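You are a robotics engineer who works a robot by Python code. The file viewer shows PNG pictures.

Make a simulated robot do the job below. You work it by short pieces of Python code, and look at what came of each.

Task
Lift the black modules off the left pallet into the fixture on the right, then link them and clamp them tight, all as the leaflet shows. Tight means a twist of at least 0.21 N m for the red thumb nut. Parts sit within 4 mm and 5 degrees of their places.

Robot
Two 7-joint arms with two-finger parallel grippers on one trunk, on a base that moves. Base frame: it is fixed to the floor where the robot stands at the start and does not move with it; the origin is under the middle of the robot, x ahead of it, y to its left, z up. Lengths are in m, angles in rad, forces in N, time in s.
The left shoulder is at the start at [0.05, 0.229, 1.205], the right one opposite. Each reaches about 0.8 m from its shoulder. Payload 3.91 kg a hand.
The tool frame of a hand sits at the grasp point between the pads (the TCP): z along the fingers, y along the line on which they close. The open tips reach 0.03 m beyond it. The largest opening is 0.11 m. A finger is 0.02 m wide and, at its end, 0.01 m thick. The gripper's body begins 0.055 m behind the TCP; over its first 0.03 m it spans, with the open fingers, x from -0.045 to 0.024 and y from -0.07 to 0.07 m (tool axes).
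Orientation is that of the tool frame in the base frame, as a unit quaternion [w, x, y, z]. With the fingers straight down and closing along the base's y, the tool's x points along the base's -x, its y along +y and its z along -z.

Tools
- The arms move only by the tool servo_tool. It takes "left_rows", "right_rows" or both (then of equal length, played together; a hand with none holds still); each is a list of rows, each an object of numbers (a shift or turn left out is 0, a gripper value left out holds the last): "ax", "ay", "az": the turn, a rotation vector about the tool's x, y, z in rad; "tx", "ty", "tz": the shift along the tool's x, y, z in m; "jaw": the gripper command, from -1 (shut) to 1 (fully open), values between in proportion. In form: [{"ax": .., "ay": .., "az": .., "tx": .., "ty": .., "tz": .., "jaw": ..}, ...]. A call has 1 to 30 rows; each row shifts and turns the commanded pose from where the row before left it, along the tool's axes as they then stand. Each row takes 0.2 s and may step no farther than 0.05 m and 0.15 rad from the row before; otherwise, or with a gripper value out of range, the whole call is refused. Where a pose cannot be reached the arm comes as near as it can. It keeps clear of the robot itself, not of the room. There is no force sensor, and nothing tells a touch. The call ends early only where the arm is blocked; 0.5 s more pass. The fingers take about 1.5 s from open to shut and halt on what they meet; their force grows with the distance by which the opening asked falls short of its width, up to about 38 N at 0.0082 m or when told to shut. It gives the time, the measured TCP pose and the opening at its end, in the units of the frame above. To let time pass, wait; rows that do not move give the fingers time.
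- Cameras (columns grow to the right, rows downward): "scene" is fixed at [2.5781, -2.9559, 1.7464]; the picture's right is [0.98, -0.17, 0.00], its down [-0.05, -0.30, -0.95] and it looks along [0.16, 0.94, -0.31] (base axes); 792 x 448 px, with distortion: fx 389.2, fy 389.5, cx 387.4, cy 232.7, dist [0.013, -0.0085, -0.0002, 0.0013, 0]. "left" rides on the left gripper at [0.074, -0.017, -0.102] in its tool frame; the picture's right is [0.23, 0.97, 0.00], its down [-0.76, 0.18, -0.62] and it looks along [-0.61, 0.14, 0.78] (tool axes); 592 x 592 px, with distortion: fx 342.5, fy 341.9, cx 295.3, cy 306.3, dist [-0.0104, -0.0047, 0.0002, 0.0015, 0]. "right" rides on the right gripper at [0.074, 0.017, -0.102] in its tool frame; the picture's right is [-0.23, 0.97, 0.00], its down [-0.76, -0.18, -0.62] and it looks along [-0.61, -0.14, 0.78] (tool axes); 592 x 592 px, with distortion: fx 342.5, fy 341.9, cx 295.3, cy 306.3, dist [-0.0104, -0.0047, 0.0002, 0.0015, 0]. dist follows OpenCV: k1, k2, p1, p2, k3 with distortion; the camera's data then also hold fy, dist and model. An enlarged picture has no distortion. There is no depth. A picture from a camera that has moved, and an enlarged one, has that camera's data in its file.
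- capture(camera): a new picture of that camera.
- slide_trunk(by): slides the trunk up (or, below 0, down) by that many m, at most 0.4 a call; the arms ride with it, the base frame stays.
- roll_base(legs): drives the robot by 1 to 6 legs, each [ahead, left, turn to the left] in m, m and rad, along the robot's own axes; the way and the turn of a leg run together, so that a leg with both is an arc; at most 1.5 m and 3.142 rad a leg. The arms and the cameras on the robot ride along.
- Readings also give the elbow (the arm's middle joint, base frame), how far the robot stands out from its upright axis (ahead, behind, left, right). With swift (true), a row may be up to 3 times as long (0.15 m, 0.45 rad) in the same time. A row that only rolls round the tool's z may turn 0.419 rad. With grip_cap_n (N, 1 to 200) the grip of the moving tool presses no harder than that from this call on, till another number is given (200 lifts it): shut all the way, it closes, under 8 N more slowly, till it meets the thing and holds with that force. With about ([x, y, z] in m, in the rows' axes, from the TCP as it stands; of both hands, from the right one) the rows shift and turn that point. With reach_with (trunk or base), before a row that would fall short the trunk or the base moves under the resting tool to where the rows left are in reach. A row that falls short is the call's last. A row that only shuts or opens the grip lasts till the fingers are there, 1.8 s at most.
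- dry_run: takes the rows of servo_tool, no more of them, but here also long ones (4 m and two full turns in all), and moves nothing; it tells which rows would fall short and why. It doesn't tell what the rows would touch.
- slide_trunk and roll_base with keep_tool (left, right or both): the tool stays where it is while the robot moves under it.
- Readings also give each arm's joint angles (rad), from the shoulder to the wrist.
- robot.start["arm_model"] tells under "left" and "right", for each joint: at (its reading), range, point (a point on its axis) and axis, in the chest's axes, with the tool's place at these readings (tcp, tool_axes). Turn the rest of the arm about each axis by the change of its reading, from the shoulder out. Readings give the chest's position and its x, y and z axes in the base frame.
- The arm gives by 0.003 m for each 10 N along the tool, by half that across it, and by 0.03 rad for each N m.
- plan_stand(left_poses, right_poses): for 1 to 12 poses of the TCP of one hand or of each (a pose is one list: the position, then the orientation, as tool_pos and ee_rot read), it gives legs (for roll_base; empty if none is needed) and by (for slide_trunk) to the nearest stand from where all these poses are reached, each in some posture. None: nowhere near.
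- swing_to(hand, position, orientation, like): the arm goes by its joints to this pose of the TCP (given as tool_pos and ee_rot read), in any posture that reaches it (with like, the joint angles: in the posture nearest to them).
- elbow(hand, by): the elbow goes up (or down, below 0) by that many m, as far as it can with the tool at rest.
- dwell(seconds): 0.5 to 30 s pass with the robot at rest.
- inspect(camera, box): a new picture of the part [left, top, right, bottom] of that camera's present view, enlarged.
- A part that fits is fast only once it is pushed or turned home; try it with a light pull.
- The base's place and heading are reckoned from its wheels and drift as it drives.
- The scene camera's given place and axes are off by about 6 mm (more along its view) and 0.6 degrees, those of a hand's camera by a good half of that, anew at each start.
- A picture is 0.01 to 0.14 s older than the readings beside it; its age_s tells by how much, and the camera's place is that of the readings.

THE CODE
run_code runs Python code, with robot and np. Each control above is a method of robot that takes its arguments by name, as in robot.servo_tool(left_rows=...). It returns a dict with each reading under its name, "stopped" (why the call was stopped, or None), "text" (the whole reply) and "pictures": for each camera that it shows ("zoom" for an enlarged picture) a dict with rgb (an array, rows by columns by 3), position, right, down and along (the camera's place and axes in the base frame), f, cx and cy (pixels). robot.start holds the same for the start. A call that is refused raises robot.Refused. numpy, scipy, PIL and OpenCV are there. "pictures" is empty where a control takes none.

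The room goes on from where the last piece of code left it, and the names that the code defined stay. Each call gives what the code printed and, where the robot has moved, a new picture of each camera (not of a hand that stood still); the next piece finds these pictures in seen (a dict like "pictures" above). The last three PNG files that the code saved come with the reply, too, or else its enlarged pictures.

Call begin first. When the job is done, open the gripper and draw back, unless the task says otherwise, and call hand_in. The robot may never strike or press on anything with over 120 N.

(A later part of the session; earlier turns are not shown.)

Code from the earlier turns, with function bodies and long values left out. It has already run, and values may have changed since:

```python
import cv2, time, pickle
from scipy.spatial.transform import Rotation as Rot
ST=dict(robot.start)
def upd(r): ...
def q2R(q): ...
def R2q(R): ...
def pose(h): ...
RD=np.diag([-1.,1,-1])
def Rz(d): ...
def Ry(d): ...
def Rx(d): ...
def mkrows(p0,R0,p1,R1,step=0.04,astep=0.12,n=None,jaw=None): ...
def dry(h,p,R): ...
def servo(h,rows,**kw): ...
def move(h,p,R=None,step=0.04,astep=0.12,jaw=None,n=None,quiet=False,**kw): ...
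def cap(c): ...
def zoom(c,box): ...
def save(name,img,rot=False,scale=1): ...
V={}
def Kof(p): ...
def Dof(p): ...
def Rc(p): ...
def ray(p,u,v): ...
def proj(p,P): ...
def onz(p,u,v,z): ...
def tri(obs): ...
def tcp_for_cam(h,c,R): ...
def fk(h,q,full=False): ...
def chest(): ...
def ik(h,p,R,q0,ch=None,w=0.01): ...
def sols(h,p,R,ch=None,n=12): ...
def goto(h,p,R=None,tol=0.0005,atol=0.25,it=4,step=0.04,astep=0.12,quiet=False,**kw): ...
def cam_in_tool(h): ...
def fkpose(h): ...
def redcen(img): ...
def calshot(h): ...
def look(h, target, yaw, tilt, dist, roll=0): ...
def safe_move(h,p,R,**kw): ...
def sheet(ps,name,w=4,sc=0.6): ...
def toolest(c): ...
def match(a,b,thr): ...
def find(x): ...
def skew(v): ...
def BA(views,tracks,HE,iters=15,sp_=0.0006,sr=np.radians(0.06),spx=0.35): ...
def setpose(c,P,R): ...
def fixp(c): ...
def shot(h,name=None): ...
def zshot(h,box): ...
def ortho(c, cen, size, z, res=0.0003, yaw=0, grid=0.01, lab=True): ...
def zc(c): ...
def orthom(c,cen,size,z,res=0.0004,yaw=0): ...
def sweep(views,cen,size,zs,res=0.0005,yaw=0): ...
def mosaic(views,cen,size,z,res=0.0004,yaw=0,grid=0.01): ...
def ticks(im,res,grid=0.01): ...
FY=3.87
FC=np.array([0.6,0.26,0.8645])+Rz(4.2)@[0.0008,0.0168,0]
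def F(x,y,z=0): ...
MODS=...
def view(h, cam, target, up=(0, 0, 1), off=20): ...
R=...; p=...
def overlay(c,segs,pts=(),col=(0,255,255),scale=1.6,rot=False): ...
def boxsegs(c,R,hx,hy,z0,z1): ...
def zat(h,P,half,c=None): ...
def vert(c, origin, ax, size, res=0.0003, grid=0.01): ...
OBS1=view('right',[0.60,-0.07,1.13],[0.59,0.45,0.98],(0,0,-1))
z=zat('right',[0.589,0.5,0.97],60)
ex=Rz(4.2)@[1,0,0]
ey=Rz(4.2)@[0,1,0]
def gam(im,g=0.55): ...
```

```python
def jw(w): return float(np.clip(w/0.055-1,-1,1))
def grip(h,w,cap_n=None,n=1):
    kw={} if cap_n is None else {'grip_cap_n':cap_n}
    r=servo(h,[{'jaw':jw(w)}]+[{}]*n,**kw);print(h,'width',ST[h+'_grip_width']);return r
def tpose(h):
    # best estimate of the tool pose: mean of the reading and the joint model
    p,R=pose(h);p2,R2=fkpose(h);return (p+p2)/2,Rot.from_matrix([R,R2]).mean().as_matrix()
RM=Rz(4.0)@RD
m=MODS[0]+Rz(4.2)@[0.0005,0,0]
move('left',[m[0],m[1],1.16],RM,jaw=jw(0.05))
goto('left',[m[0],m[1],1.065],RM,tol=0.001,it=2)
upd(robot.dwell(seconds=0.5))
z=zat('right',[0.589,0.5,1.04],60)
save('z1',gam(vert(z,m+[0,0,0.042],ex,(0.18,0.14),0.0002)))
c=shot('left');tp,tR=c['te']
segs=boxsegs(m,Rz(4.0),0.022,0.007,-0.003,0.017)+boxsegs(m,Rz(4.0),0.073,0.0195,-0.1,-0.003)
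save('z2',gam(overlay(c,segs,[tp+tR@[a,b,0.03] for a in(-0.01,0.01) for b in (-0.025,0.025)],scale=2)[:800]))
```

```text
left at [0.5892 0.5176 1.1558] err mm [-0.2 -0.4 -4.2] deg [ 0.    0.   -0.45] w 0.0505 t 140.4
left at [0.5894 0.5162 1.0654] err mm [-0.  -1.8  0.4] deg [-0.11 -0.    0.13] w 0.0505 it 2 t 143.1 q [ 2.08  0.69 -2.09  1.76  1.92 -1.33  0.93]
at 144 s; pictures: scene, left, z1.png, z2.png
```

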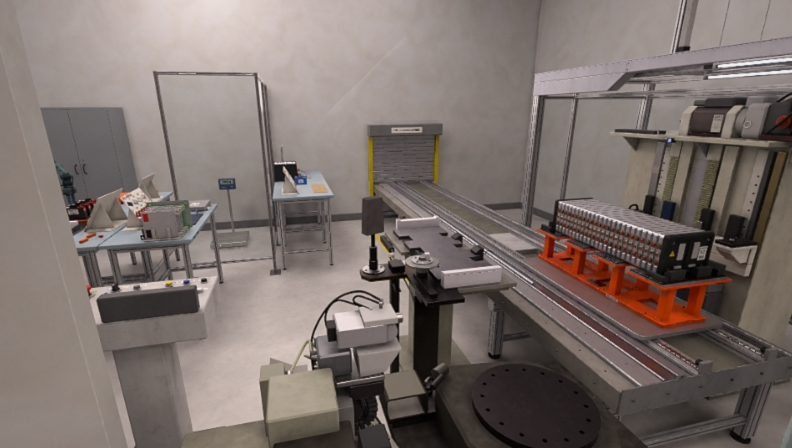

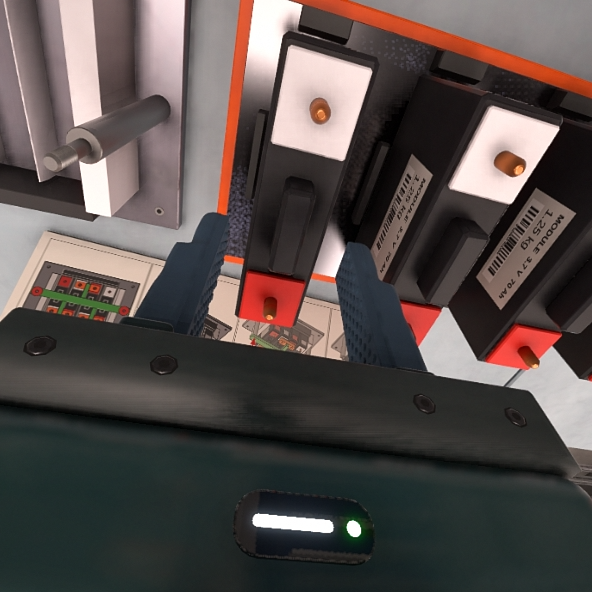

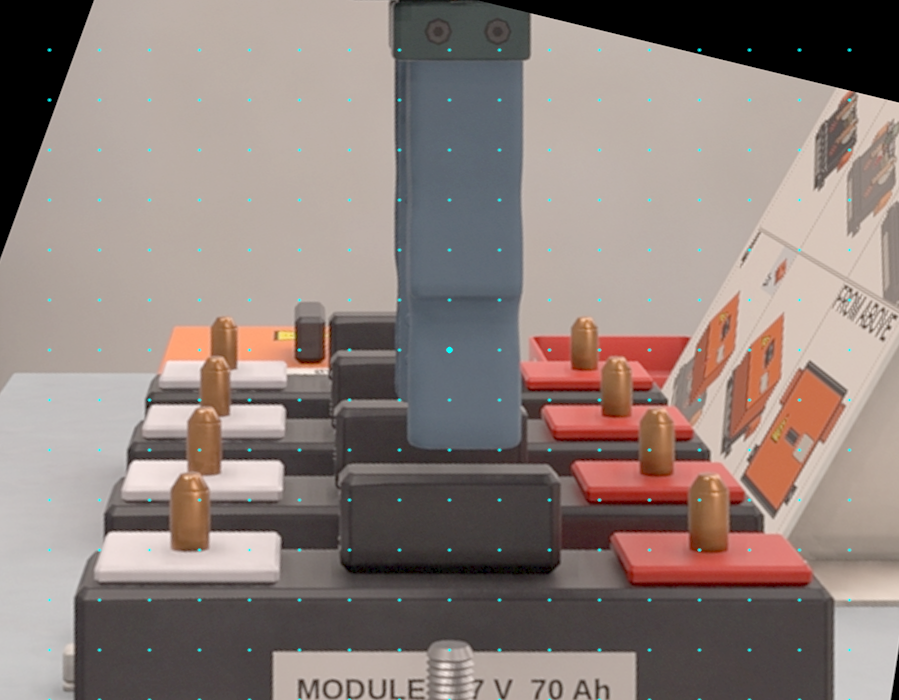

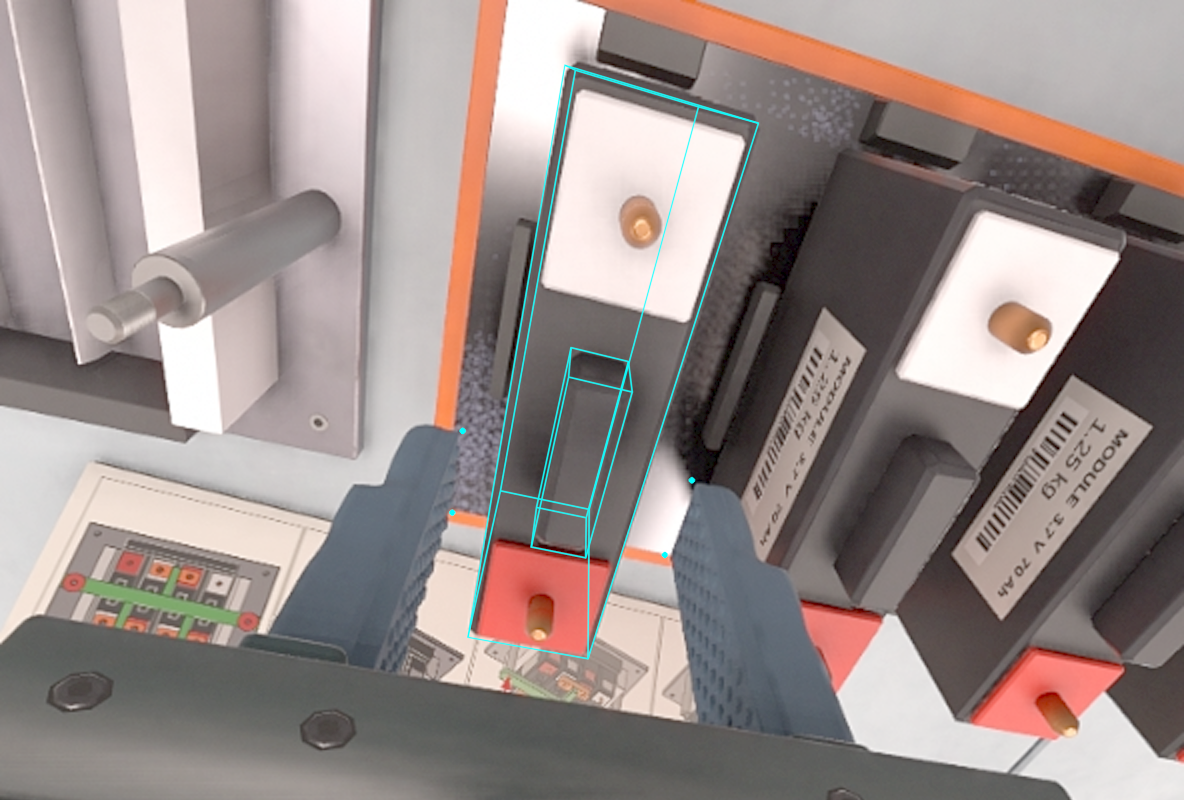

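```python
goto('left',[m[0],m[1],1.0375],RM,tol=0.001,it=2,step=0.015)
grip('left',0.0,n=2)
print(tpose('left')[0])
move('left',pose('left')[0]+[0,0,0.03],RM,step=0.01)
upd(robot.dwell(seconds=0.5))
z=zat('right',[0.589,0.5,1.0],70)
save('z1',gam(vert(z,m-ey*0.0195+[0,0,-0.008],ex,(0.2,0.2),0.00022)))
```

```text
left at [0.5895 0.5184 1.0366] err mm [ 0.1  0.4 -0.9] deg [ 0.    0.   -0.22] w 0.0505 it 1 t 145.5 q [ 2.05  0.69 -2.14  1.77  1.89 -1.27  0.93]
left width 0.0138
[0.589  0.5189 1.0378]
left at [0.5903 0.52   1.0696] err mm [0.6 1.2 1.8] deg [-0.    0.11 -0.22] w 0.0138 t 148.2
at 149 s; pictures: scene, left, z1.png
```

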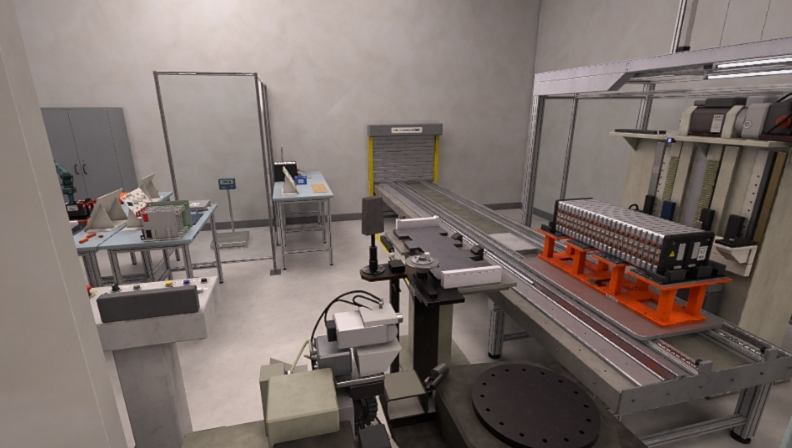

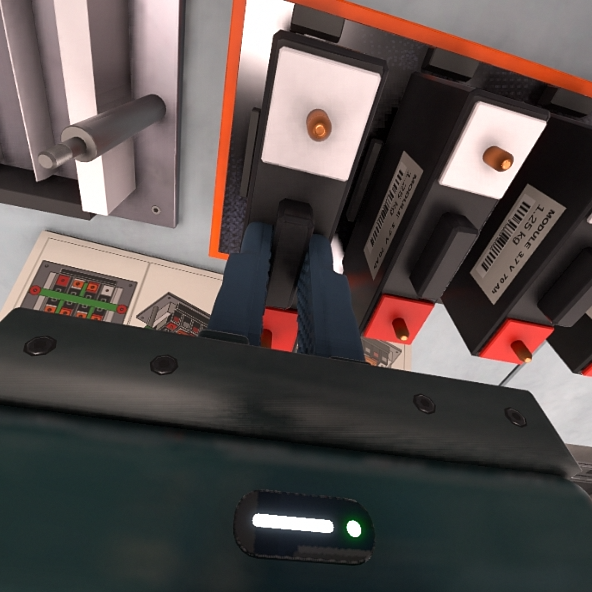

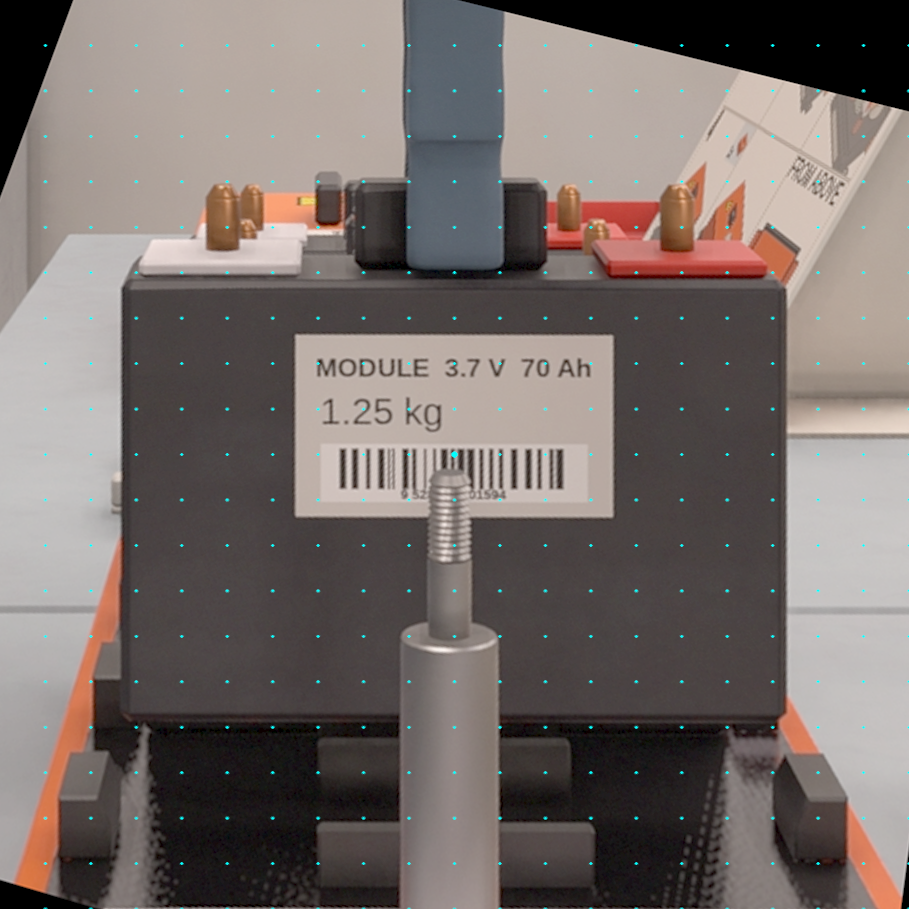

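```python
SL=[0.069,0.023,-0.023,-0.069]
RF=Rz(FY)@RD
p=pose('left')[0]
move('left',[p[0],p[1],1.185],RM,step=0.03)
s=F(0,SL[0])
move('left',[s[0],s[1],1.185],RF,step=0.03)
goto('left',[s[0],s[1],1.075],RF,tol=0.001,it=2,step=0.025)
def fixsegs():
    R=Rz(FY);sg=boxsegs(FC,R,0.075,0.09,0,0.0)[:4]
    for y in(-0.046,0,0.046): sg.append((F(-0.07,y),F(0.07,y)))
    return sg
def modcheck(k):
    upd(robot.dwell(seconds=0.5))
    s=F(0,SL[k]);c=shot('left');tp,tR=c['te']
    sg=fixsegs()+boxsegs(tp,tR,0.073,0.0195,0.032,0.129)
    save('z2',gam(overlay(c,sg,[F(a,b) for a in(-0.088,0.088) for b in(-0.132,0.132)],scale=2)[:800]))
    z=zat('right',s+[0,0,0.09],80)
    save('z1',gam(vert(z,F(0,SL[k]-0.0195,0.10),Rz(FY)@[1,0,0],(0.22,0.2),0.00022)))
    print('tool in fixture frame',Rz(FY).T@(tp-FC)*1000)
modcheck(0)
```

```text
left at [0.5891 0.5186 1.1857] err mm [-1.1 -1.4  0.7] deg [-0.11 -0.23  0.13] w 0.0138 t 149.9
left at [0.5935 0.3465 1.1811] err mm [-1.4  0.8 -3.9] deg [-0.01  0.23  0.26] w 0.0138 t 151.5
left at [0.5954 0.3453 1.0743] err mm [ 0.5 -0.4 -0.7] deg [-0.11 -0.23 -0.32] w 0.0138 it 2 t 154.5 q [ 2.05  0.22 -2.01  1.56  2.06 -1.28  1.16]
tool in fixture frame [  0.2468  68.3702 209.6599]
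at 155 s; pictures: scene, left, z2.png, z1.png
```

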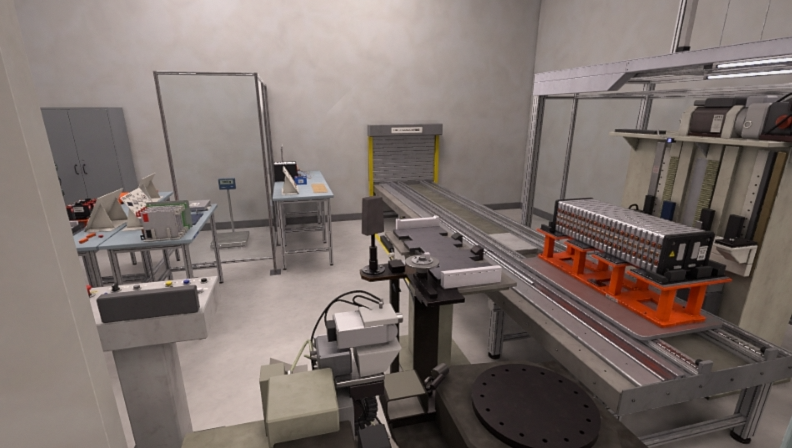

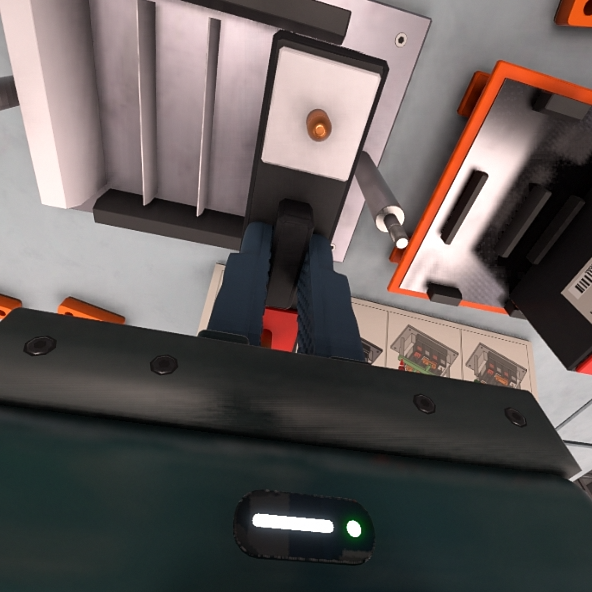

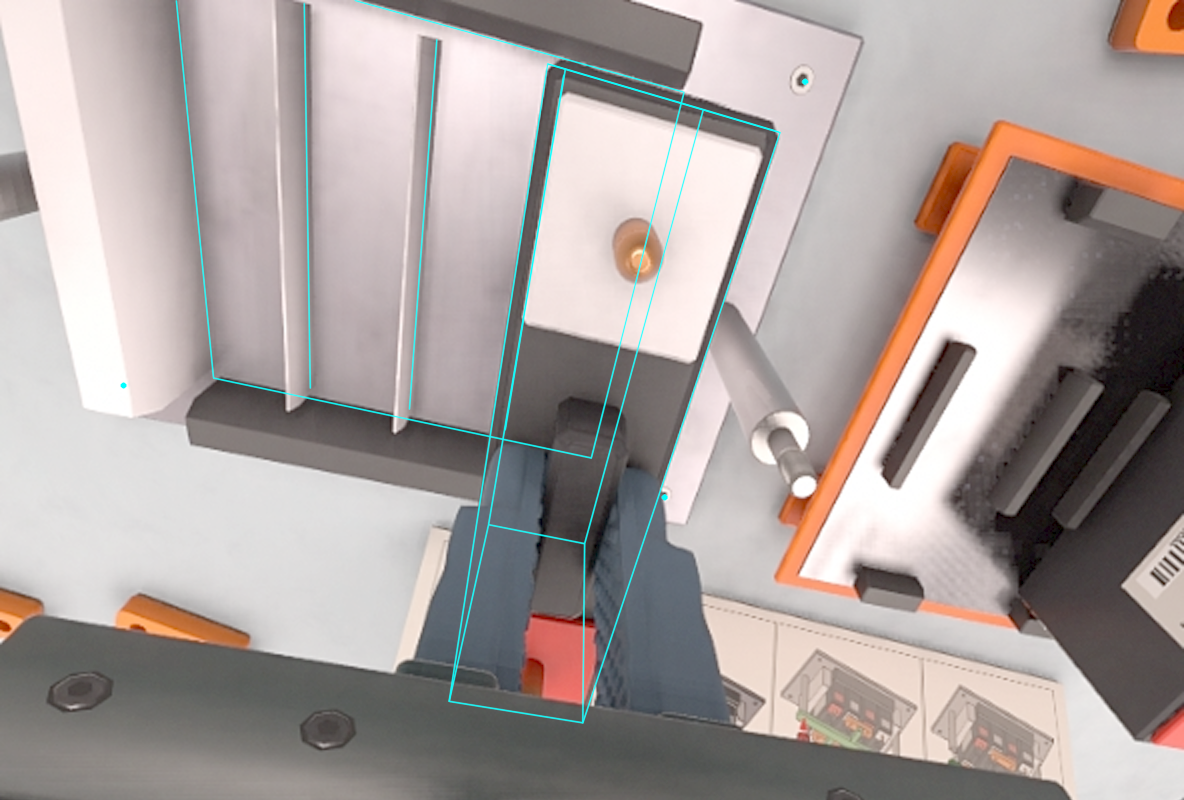

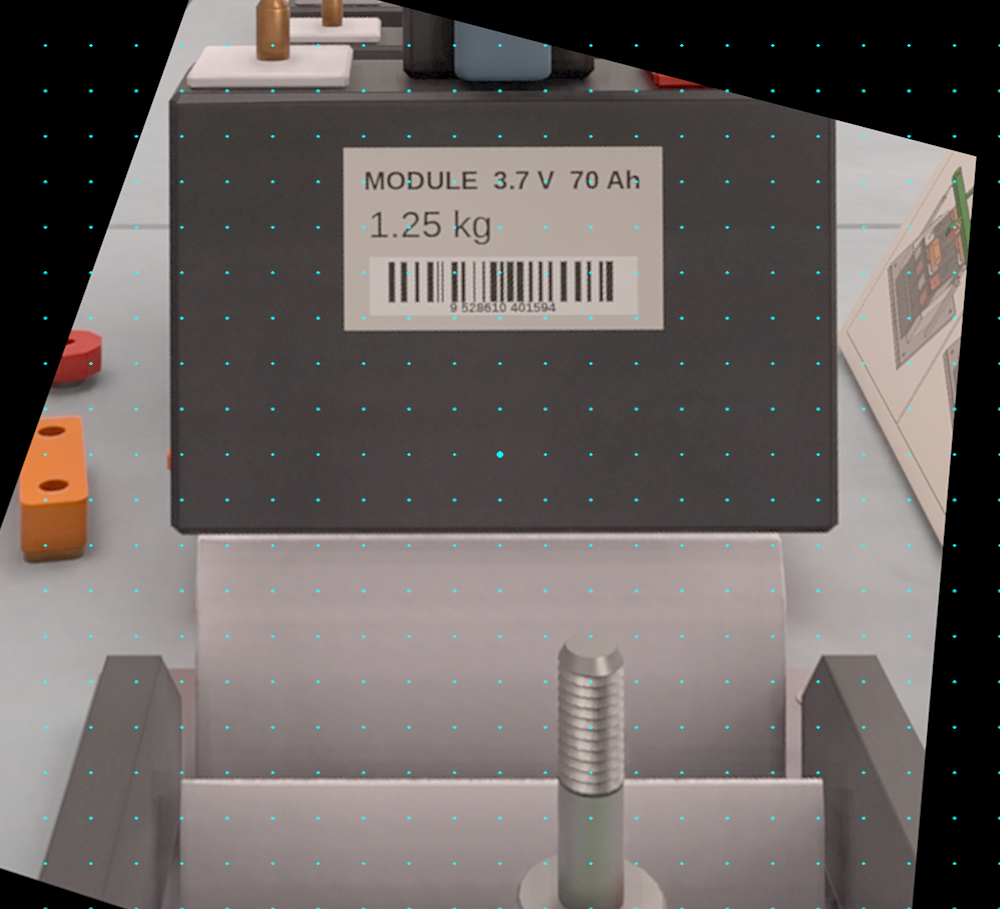

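```python
def lower(k,R,dx=0.0,dy=0.0):
    s=F(dx,SL[k]+dy)
    for z in (1.05,1.03,1.012,1.0,0.9935):
        r=move('left',[s[0],s[1],z],R,step=0.008)
        if r['stopped'] or tpose('left')[0][2]-z>0.005: print('HALT');return False
    return True
lower(0,RF,-0.0005)
modcheck(0)
```

```text
left at [0.5962 0.3474 1.0512] err mm [1.8 1.8 1.2] deg [ 0.57  0.02 -0.32] w 0.0138 t 156.2
left at [0.5924 0.3431 1.0287] err mm [-2.  -2.5 -1.3] deg [-0.01  0.34  0.03] w 0.0138 t 157.3
left at [0.5941 0.3452 1.0131] err mm [-0.3 -0.4  1.1] deg [-0.23 -0.12  0.14] w 0.0138 t 158.4
left at [0.5953 0.3466 0.9999] err mm [ 0.9  1.  -0.1] deg [-0.23 -0.01  0.14] w 0.0138 t 159.0
left at [0.5956 0.3467 0.9947] err mm [1.2 1.1 1.2] deg [0.23 0.01 0.03] w 0.0138 t 159.7
tool in fixture frame [ -0.1165  69.9451 129.0882]
at 160 s; pictures: scene, left, z2.png, z1.png
```

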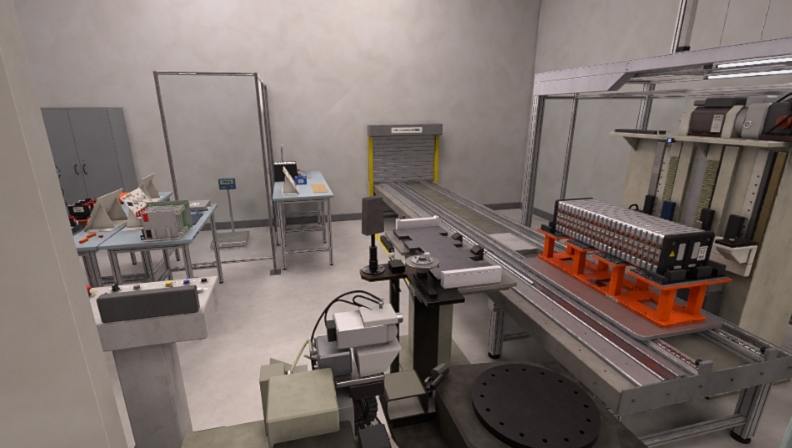

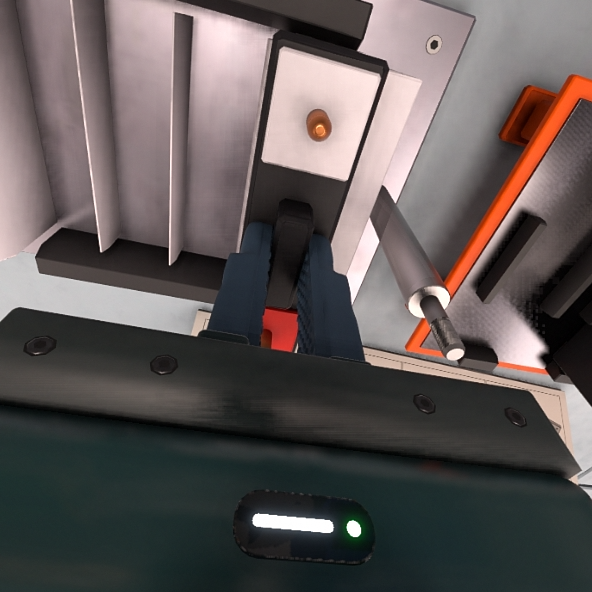

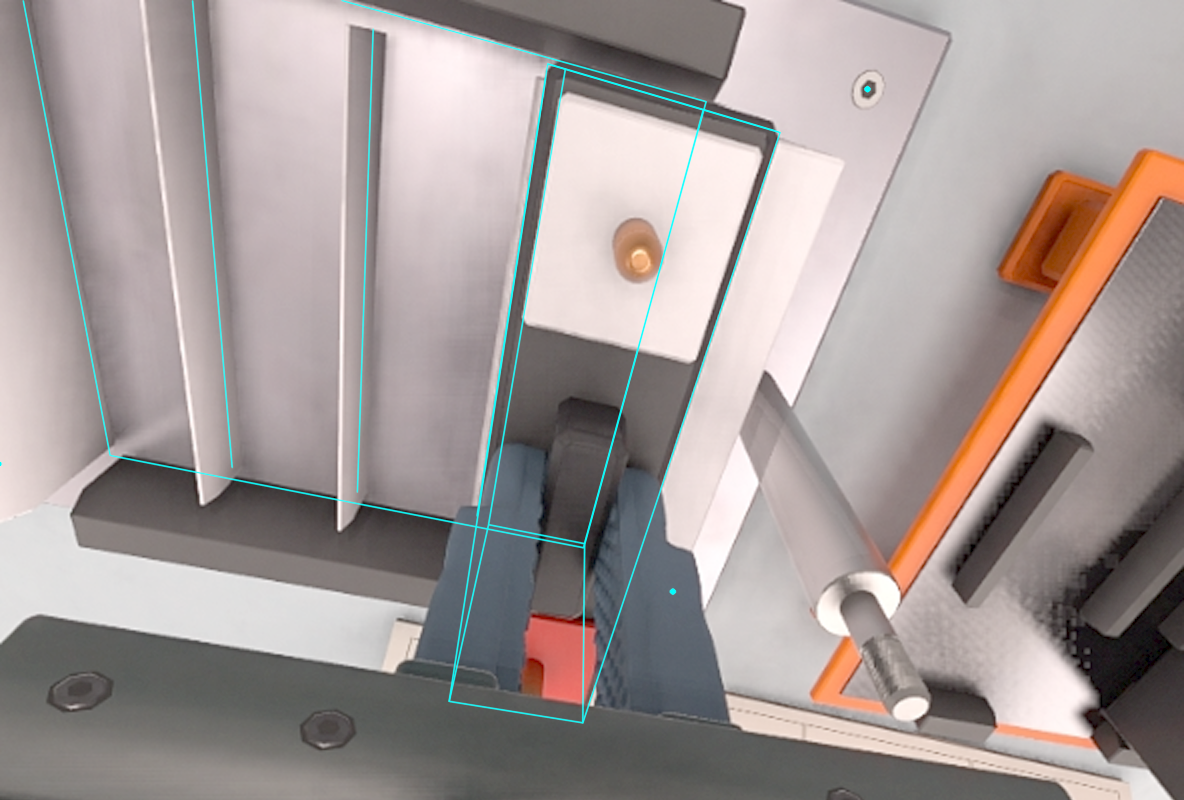

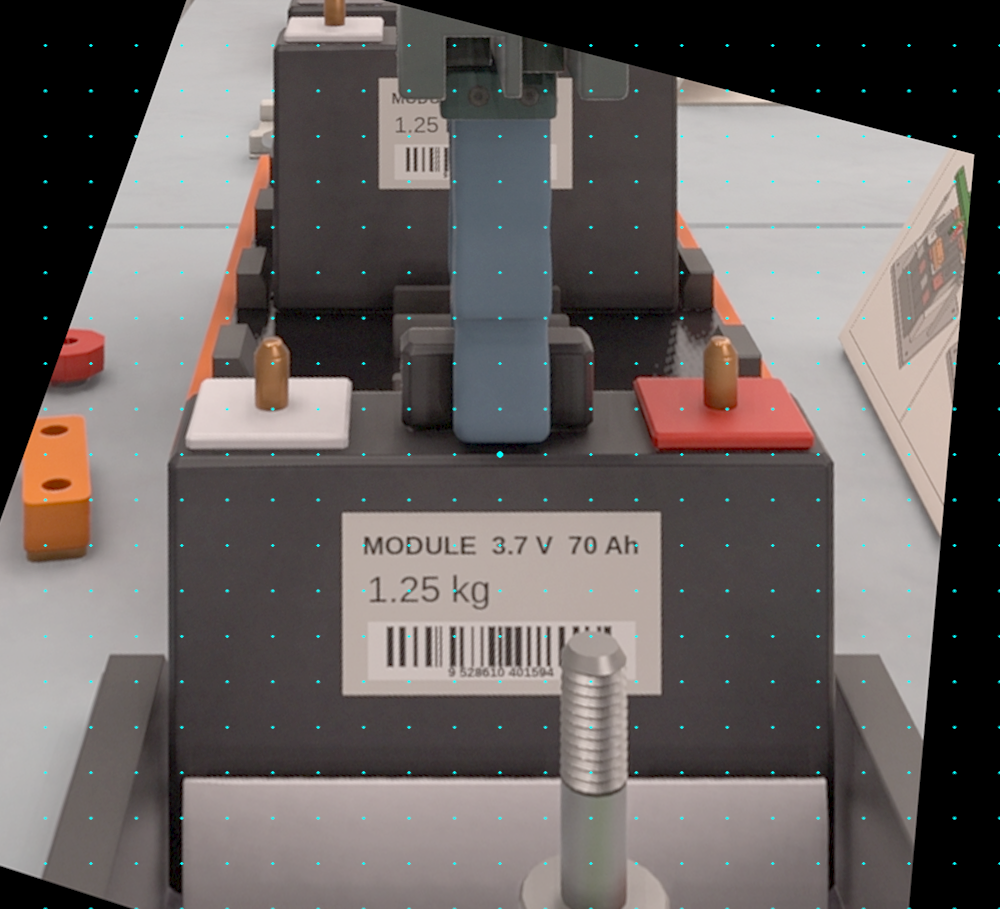

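```python
def rel(h,d,n=1,extra=1,**kw):
    R=tpose(h)[1];t=R.T@np.array(d,float)/n
    return servo(h,[dict(tx=float(t[0]),ty=float(t[1]),tz=float(t[2]))]*n+[{}]*extra,**kw)
def labelz(k):
    z=zat('right',F(0,SL[k],0.08),60);im=vert(z,F(0,SL[k]-0.0195,0.07),Rz(FY)@[1,0,0],(0.02,0.06),0.0001,grid=0)
    g=im[:,20:120].astype(float).mean((1,2));d=np.diff(cv2.GaussianBlur(g[:,None],(0,0),2)[:,0]);i=d[:250].argmax()
    return 0.07+(299.5-i)*0.0001
print(labelz(0))
for i in range(3):
    rel('left',[0,0,-0.002]);print(tpose('left')[0],labelz(0))
```

```text
0.08725000000000001
[0.5951 0.3459 0.9932] 0.08675000000000001
[0.5951 0.3458 0.9936] 0.08635000000000001
[0.5955 0.3453 0.9931] 0.08635000000000001
at 162 s; pictures: scene, 343_zoom.png, 346_zoom.png, 349_zoom.png
```

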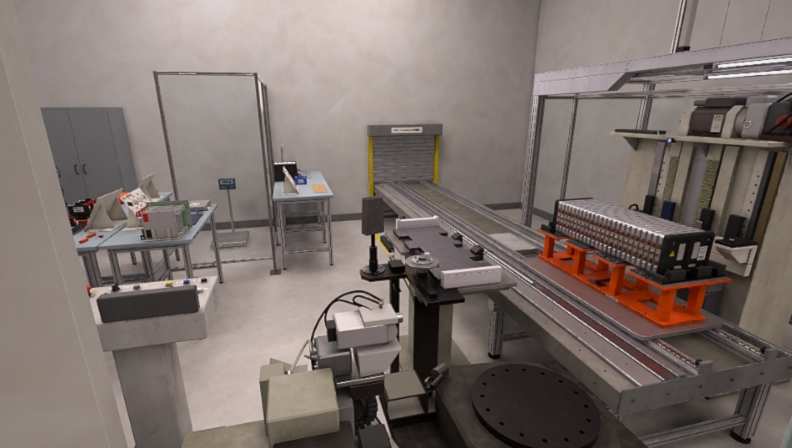

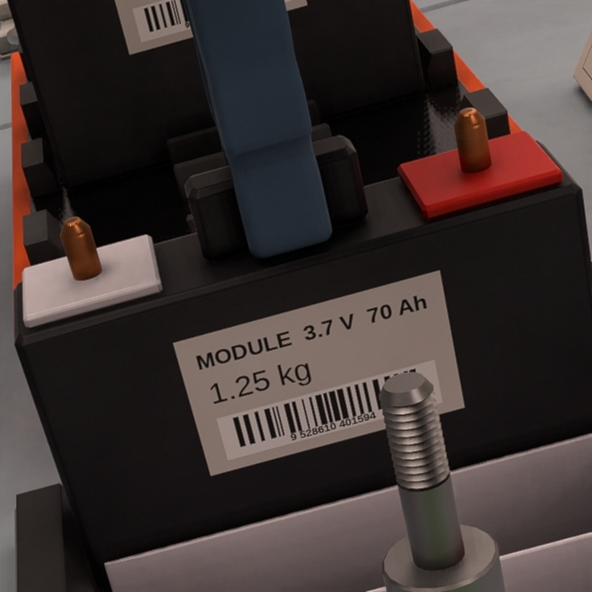

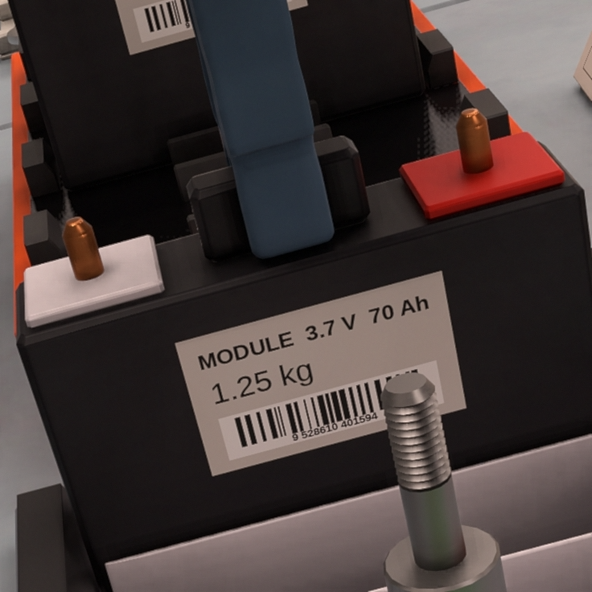

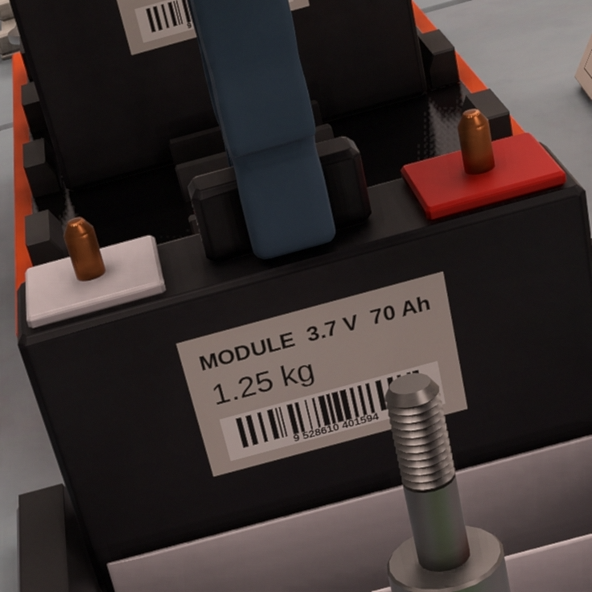

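```python
CM={}
def sync(h): CM[h]=list(tpose(h))
def go(h,p=None,R=None,step=0.04,astep=0.12,n=None,jaw=None,g=0.35,extra=0,quiet=False,**kw):
    # move from the tracked command; g blends the reading in (use 0 in contact)
    p0,R0=CM[h]
    p=p0.copy() if p is None else np.array(p,float)
    R=R0.copy() if R is None else R
    r=servo(h,mkrows(p0,R0,p,R,step,astep,n,jaw)+[{}]*extra,**kw)
    p1,R1=tpose(h);e=p1-p;ea=Rot.from_matrix(R1@R.T).as_rotvec()
    if g>0 and (np.linalg.norm(e)>0.006 or np.linalg.norm(ea)>0.04): print('  big error, resync');CM[h]=[p1,R1]
    else: CM[h]=[p+g*e,Rot.from_rotvec(g*ea).as_matrix()@R]
    if 'short' in r['text']: print(r['text'][-300:])
    if not quiet: print(h,'at',p1,'err mm',np.round(e*1000,1),'deg',np.round(np.degrees(ea),2),'w',ST[h+'_grip_width'],'t',ST['clock'],'q',np.round(ST[h+'_joint angles'],1))
    return r
rel('left',[0,0,0.004]);print(tpose('left')[0])
grip('left',0.03);print(tpose('left')[0])
rel('left',[0,0,0.1],n=4);print(tpose('left')[0])
sync('left');sync('right')
m=MODS[1]+Rz(4.2)@[0.0008,0,0]
go('left',[0.59,0.35,1.12]);go('left',[m[0],m[1],1.12],RM,jaw=jw(0.045))
go('left',[m[0],m[1],1.065],RM,step=0.03,extra=1)
def precheck(m):
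    c=shot('left');tp,tR=c['te']
    segs=boxsegs(m,Rz(4.0),0.022,0.007,-0.003,0.017)+boxsegs(m,Rz(4.0),0.073,0.0195,-0.1,-0.003)[4:8]
    save('z2',gam(overlay(c,segs,scale=1.8)[:680]))
precheck(m)
```

```text
[0.5956 0.346  0.9936]
left width 0.0299
[0.5951 0.3469 0.9925]
[0.5951 0.3455 1.0924]
left at [0.5903 0.3511 1.1195] err mm [ 0.3  1.1 -0.5] deg [-0.12 -0.07 -0.  ] w 0.0299 t 165.1 q [ 2.1  0.2 -2.   1.5  2.1 -1.4  1.1]
left at [0.579  0.6044 1.12  ] err mm [-4.8  0.8  0. ] deg [-0.12 -0.09 -0.19] w 0.0449 t 167.0 q [ 2.2  0.9 -2.1  1.7  2.  -1.5  0.7]
left at [0.5841 0.6031 1.0638] err mm [ 0.3 -0.6 -1.2] deg [ 0.11  0.04 -0.2 ] w 0.0449 t 167.9 q [ 2.1  0.9 -2.2  1.8  1.9 -1.4  0.7]
at 168 s; pictures: scene, left, z2.png
```

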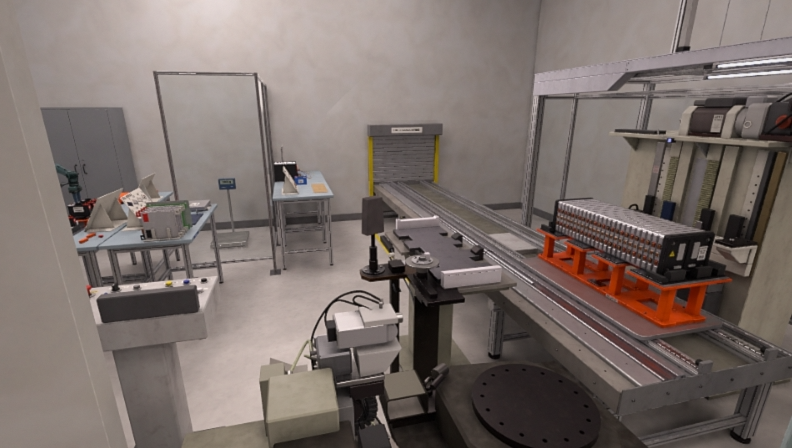

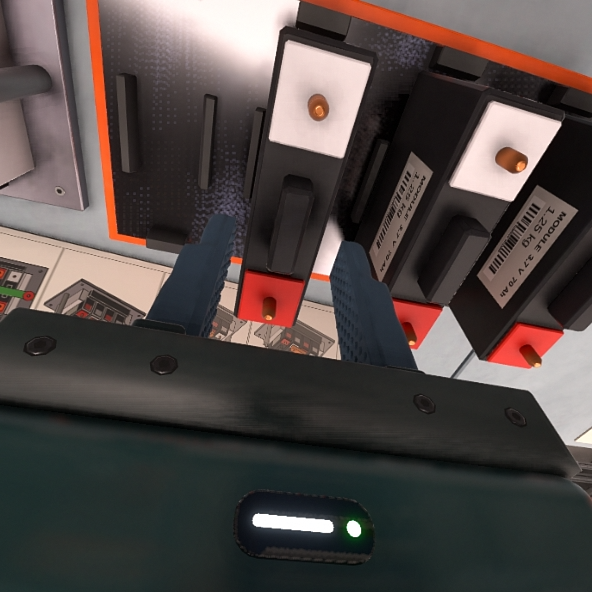

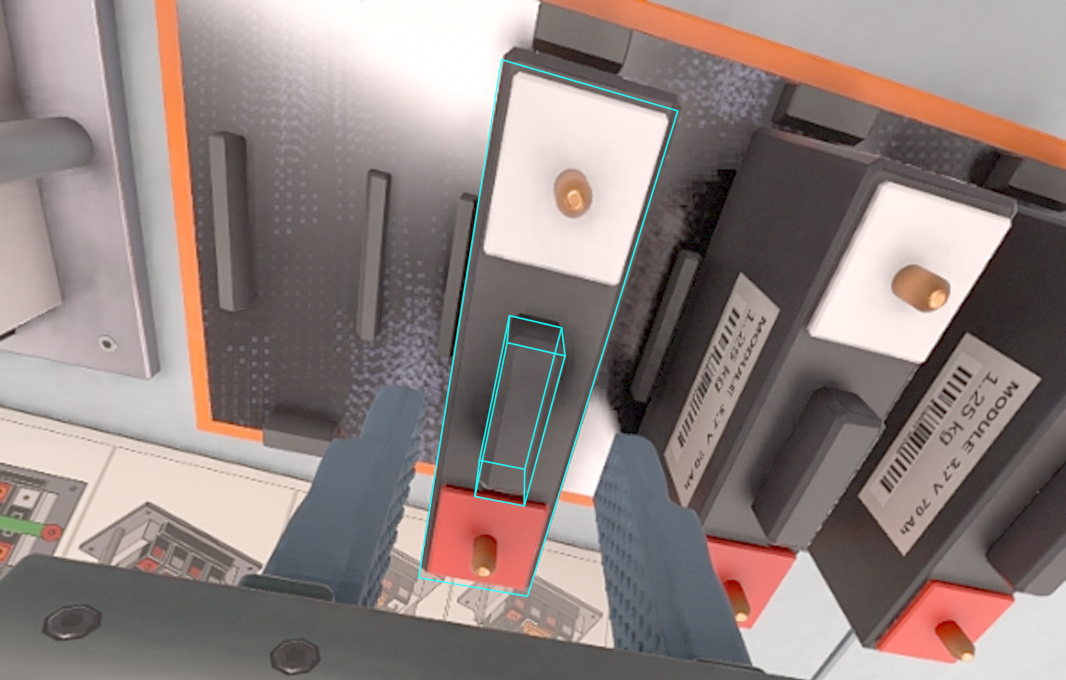

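```python
def pickmod(m):
    go('left',[m[0],m[1],1.038],RM,step=0.012,extra=1)
    grip('left',0.0,n=2)
    assert 0.011<ST['left_grip_width']<0.017
    go('left',[m[0],m[1],1.068],RM,step=0.01)
    go('left',[m[0],m[1],1.185],RM,step=0.03)
m=m+[-0.0012,0,0]
pickmod(m)
R90=Rz(FY-90)@RD;RF2=Rz(FY-180)@RD
s=F(0,SL[1])
print(dry('left',[0.58,0.46,1.185],R90))
go('left',[0.58,0.46,1.185],R90,astep=0.1)
print(dry('left',[s[0],s[1],1.185],RF2))
```

```text
left at [0.5822 0.6036 1.0387] err mm [-0.4 -0.   0.7] deg [ 0.07  0.04 -0.09] w 0.0449 t 169.0 q [ 2.1  0.9 -2.2  1.8  1.8 -1.3  0.7]
left width 0.0138
left at [0.5845 0.6053 1.0693] err mm [1.9 1.6 1.3] deg [0.01 0.1  0.15] w 0.0138 t 171.5 q [ 2.1  0.9 -2.1  1.8  1.9 -1.4  0.7]
left at [0.5809 0.6013 1.1832] err mm [-1.7 -2.3 -1.8] deg [-0.01  0.06  0.17] w 0.0138 t 173.1 q [ 2.3  0.8 -2.1  1.6  2.  -1.6  0.7]
every row is in reach
left at [0.5804 0.459  1.1854] err mm [ 0.4 -1.   0.4] deg [0.08 0.01 0.16] w 0.0138 t 176.8 q [ 2.1  0.6 -1.8  1.6  2.  -1.6 -0.5]
every row is in reach
at 177 s; pictures: scene, left
```

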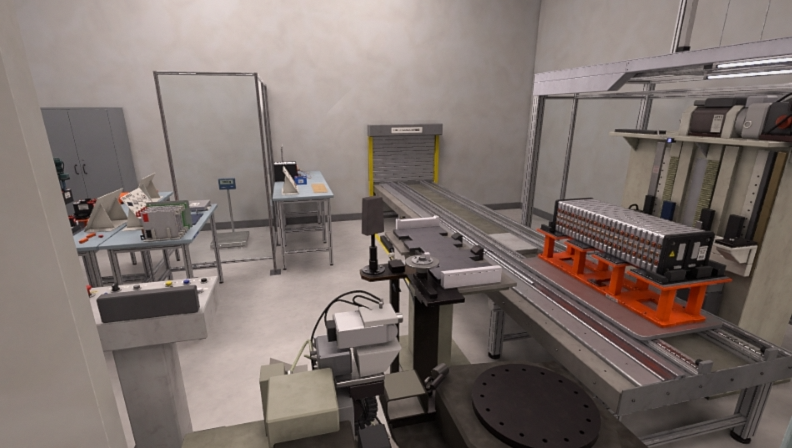

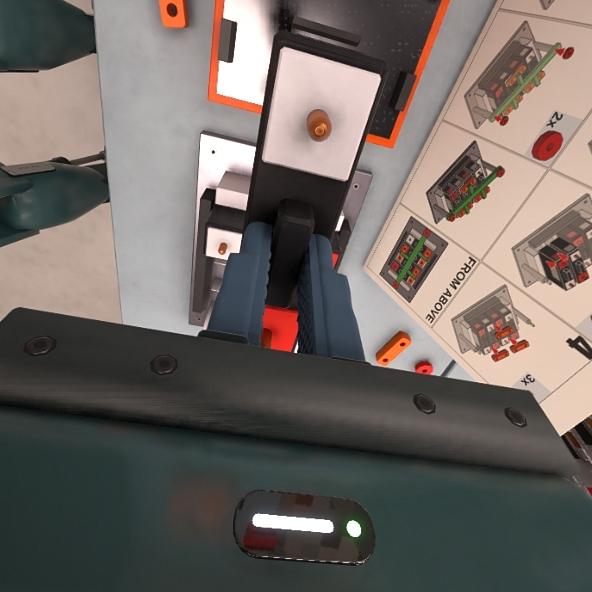

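```python
go('left',[s[0],s[1],1.185],RF2,astep=0.1)
go('left',[s[0],s[1],1.12],RF2,step=0.02,extra=1)
go('left',[s[0],s[1],1.10],RF2,step=0.01,extra=1)
modcheck(1)
```

```text
left at [0.5974 0.2991 1.1847] err mm [-0.6 -0.6 -0.3] deg [0.12 0.11 0.13] w 0.0138 t 180.7 q [ 2.   0.1 -1.6  1.3  1.9 -1.7 -1.9]
left at [0.5981 0.2998 1.1208] err mm [0.1 0.1 0.8] deg [0.12 0.08 0.21] w 0.0138 t 182.1 q [ 1.9  0.1 -1.6  1.4  1.9 -1.6 -1.9]
left at [0.5987 0.3    1.0992] err mm [ 0.7  0.3 -0.8] deg [ 0.13 -0.04 -0.1 ] w 0.0138 t 183.3 q [ 1.8  0.1 -1.7  1.4  1.8 -1.6 -1.9]
tool in fixture frame [  0.6813  23.5479 234.1655]
at 184 s; pictures: scene, left, z2.png, z1.png
```

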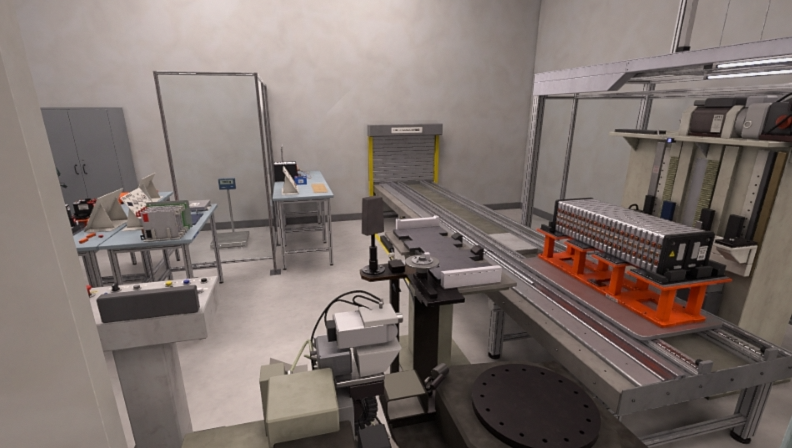

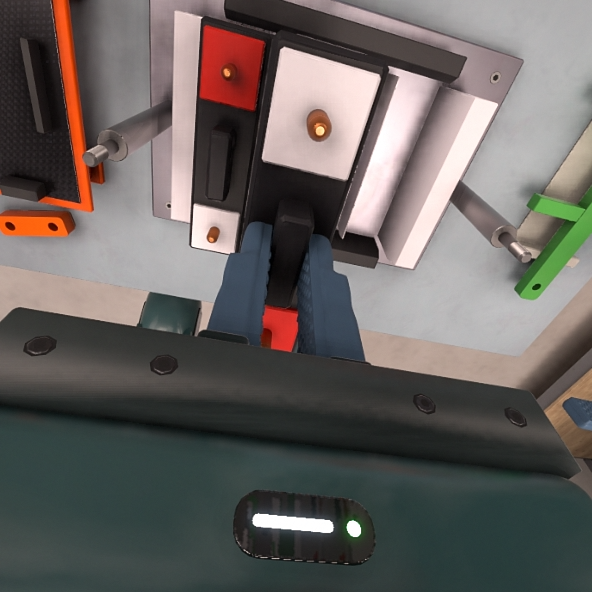

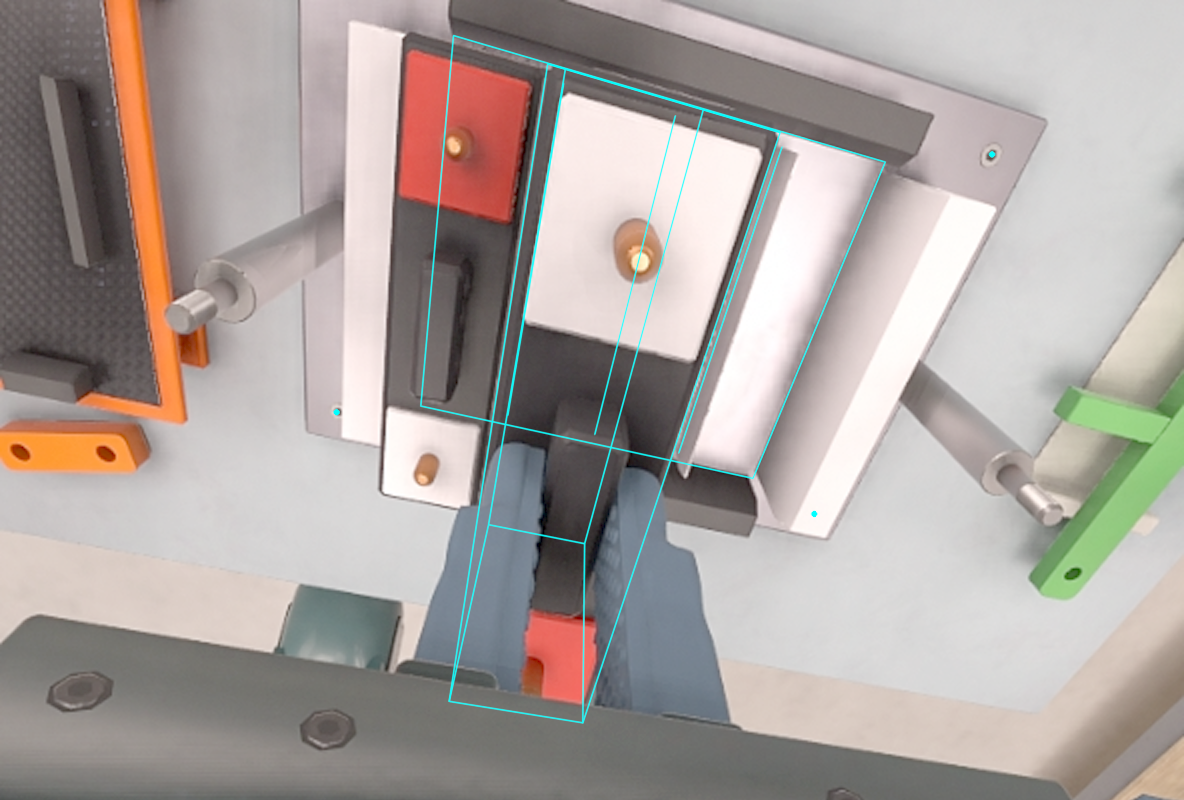

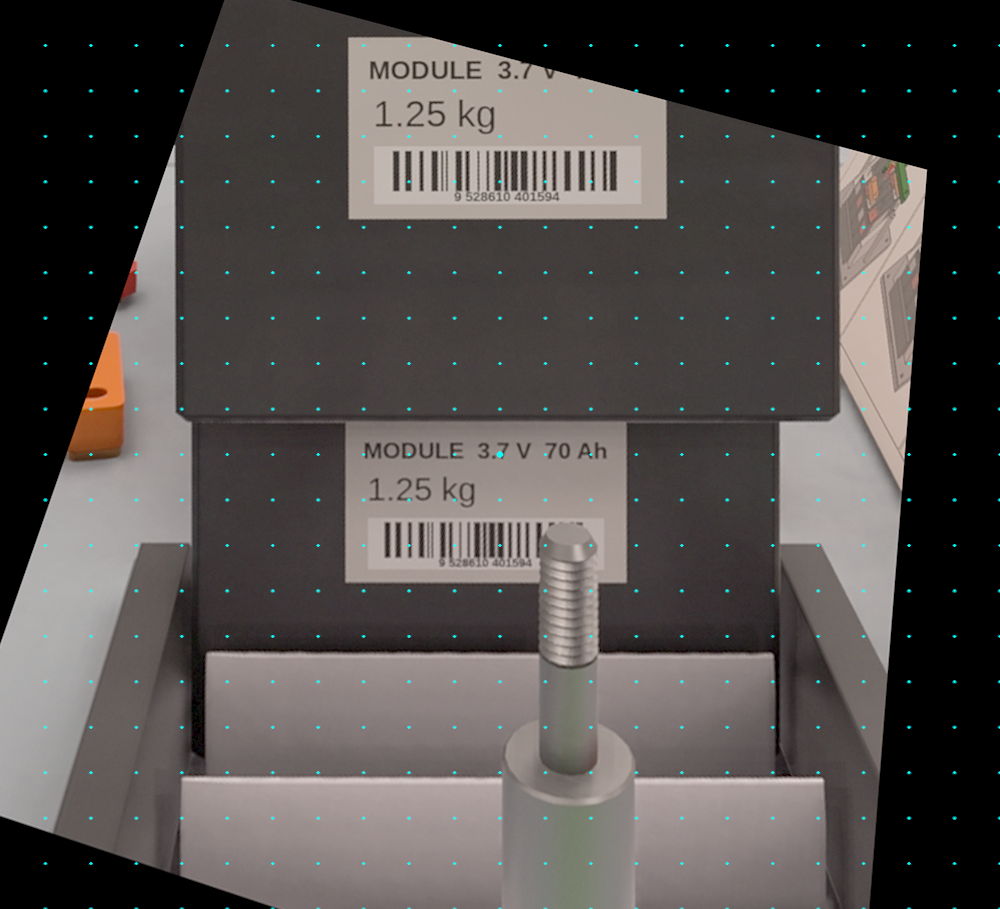

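```python
def lower(k,R,dx=0.0,dy=0.0,zs=(1.07,1.04,1.02,1.003)):
    s=F(dx,SL[k]+dy)
    for z in zs:
        r=go('left',[s[0],s[1],z],R,step=0.008,g=0.25)
        if r['stopped'] or tpose('left')[0][2]-z>0.004: print('HALT');return False
    go('left',[s[0],s[1],0.991],R,step=0.004,g=0,extra=1)
    print('label z',labelz(k))
    return True
lower(1,RF2,-0.001)
modcheck(1)
```

```text
left at [0.5972 0.301  1.0681] err mm [ 0.2  1.3 -1.9] deg [ 0.07 -0.11 -0.1 ] w 0.0138 t 184.9 q [ 1.8  0.2 -1.7  1.5  1.8 -1.5 -1.9]
left at [0.5964 0.3003 1.04  ] err mm [-0.6  0.6 -0. ] deg [-0.04 -0.11 -0.05] w 0.0138 t 186.1 q [ 1.7  0.2 -1.7  1.5  1.8 -1.5 -1.8]
left at [0.5977 0.3    1.019 ] err mm [ 0.6  0.3 -1. ] deg [-0.01 -0.22 -0.12] w 0.0138 t 187.1 q [ 1.7  0.1 -1.7  1.5  1.7 -1.4 -1.8]
left at [0.5973 0.2996 1.002 ] err mm [ 0.3 -0.1 -1. ] deg [ 0.01 -0.19 -0.08] w 0.0138 t 188.1 q [ 1.7  0.1 -1.8  1.5  1.7 -1.4 -1.8]
left at [0.5981 0.2992 0.9946] err mm [ 1.1 -0.5  3.6] deg [-0.01  0.02 -0.12] w 0.0138 t 188.9 q [ 1.7  0.1 -1.8  1.5  1.7 -1.4 -1.8]
label z 0.08595000000000001
tool in fixture frame [ -0.361   22.5498 129.7665]
at 189 s; pictures: scene, left, z2.png, z1.png
```

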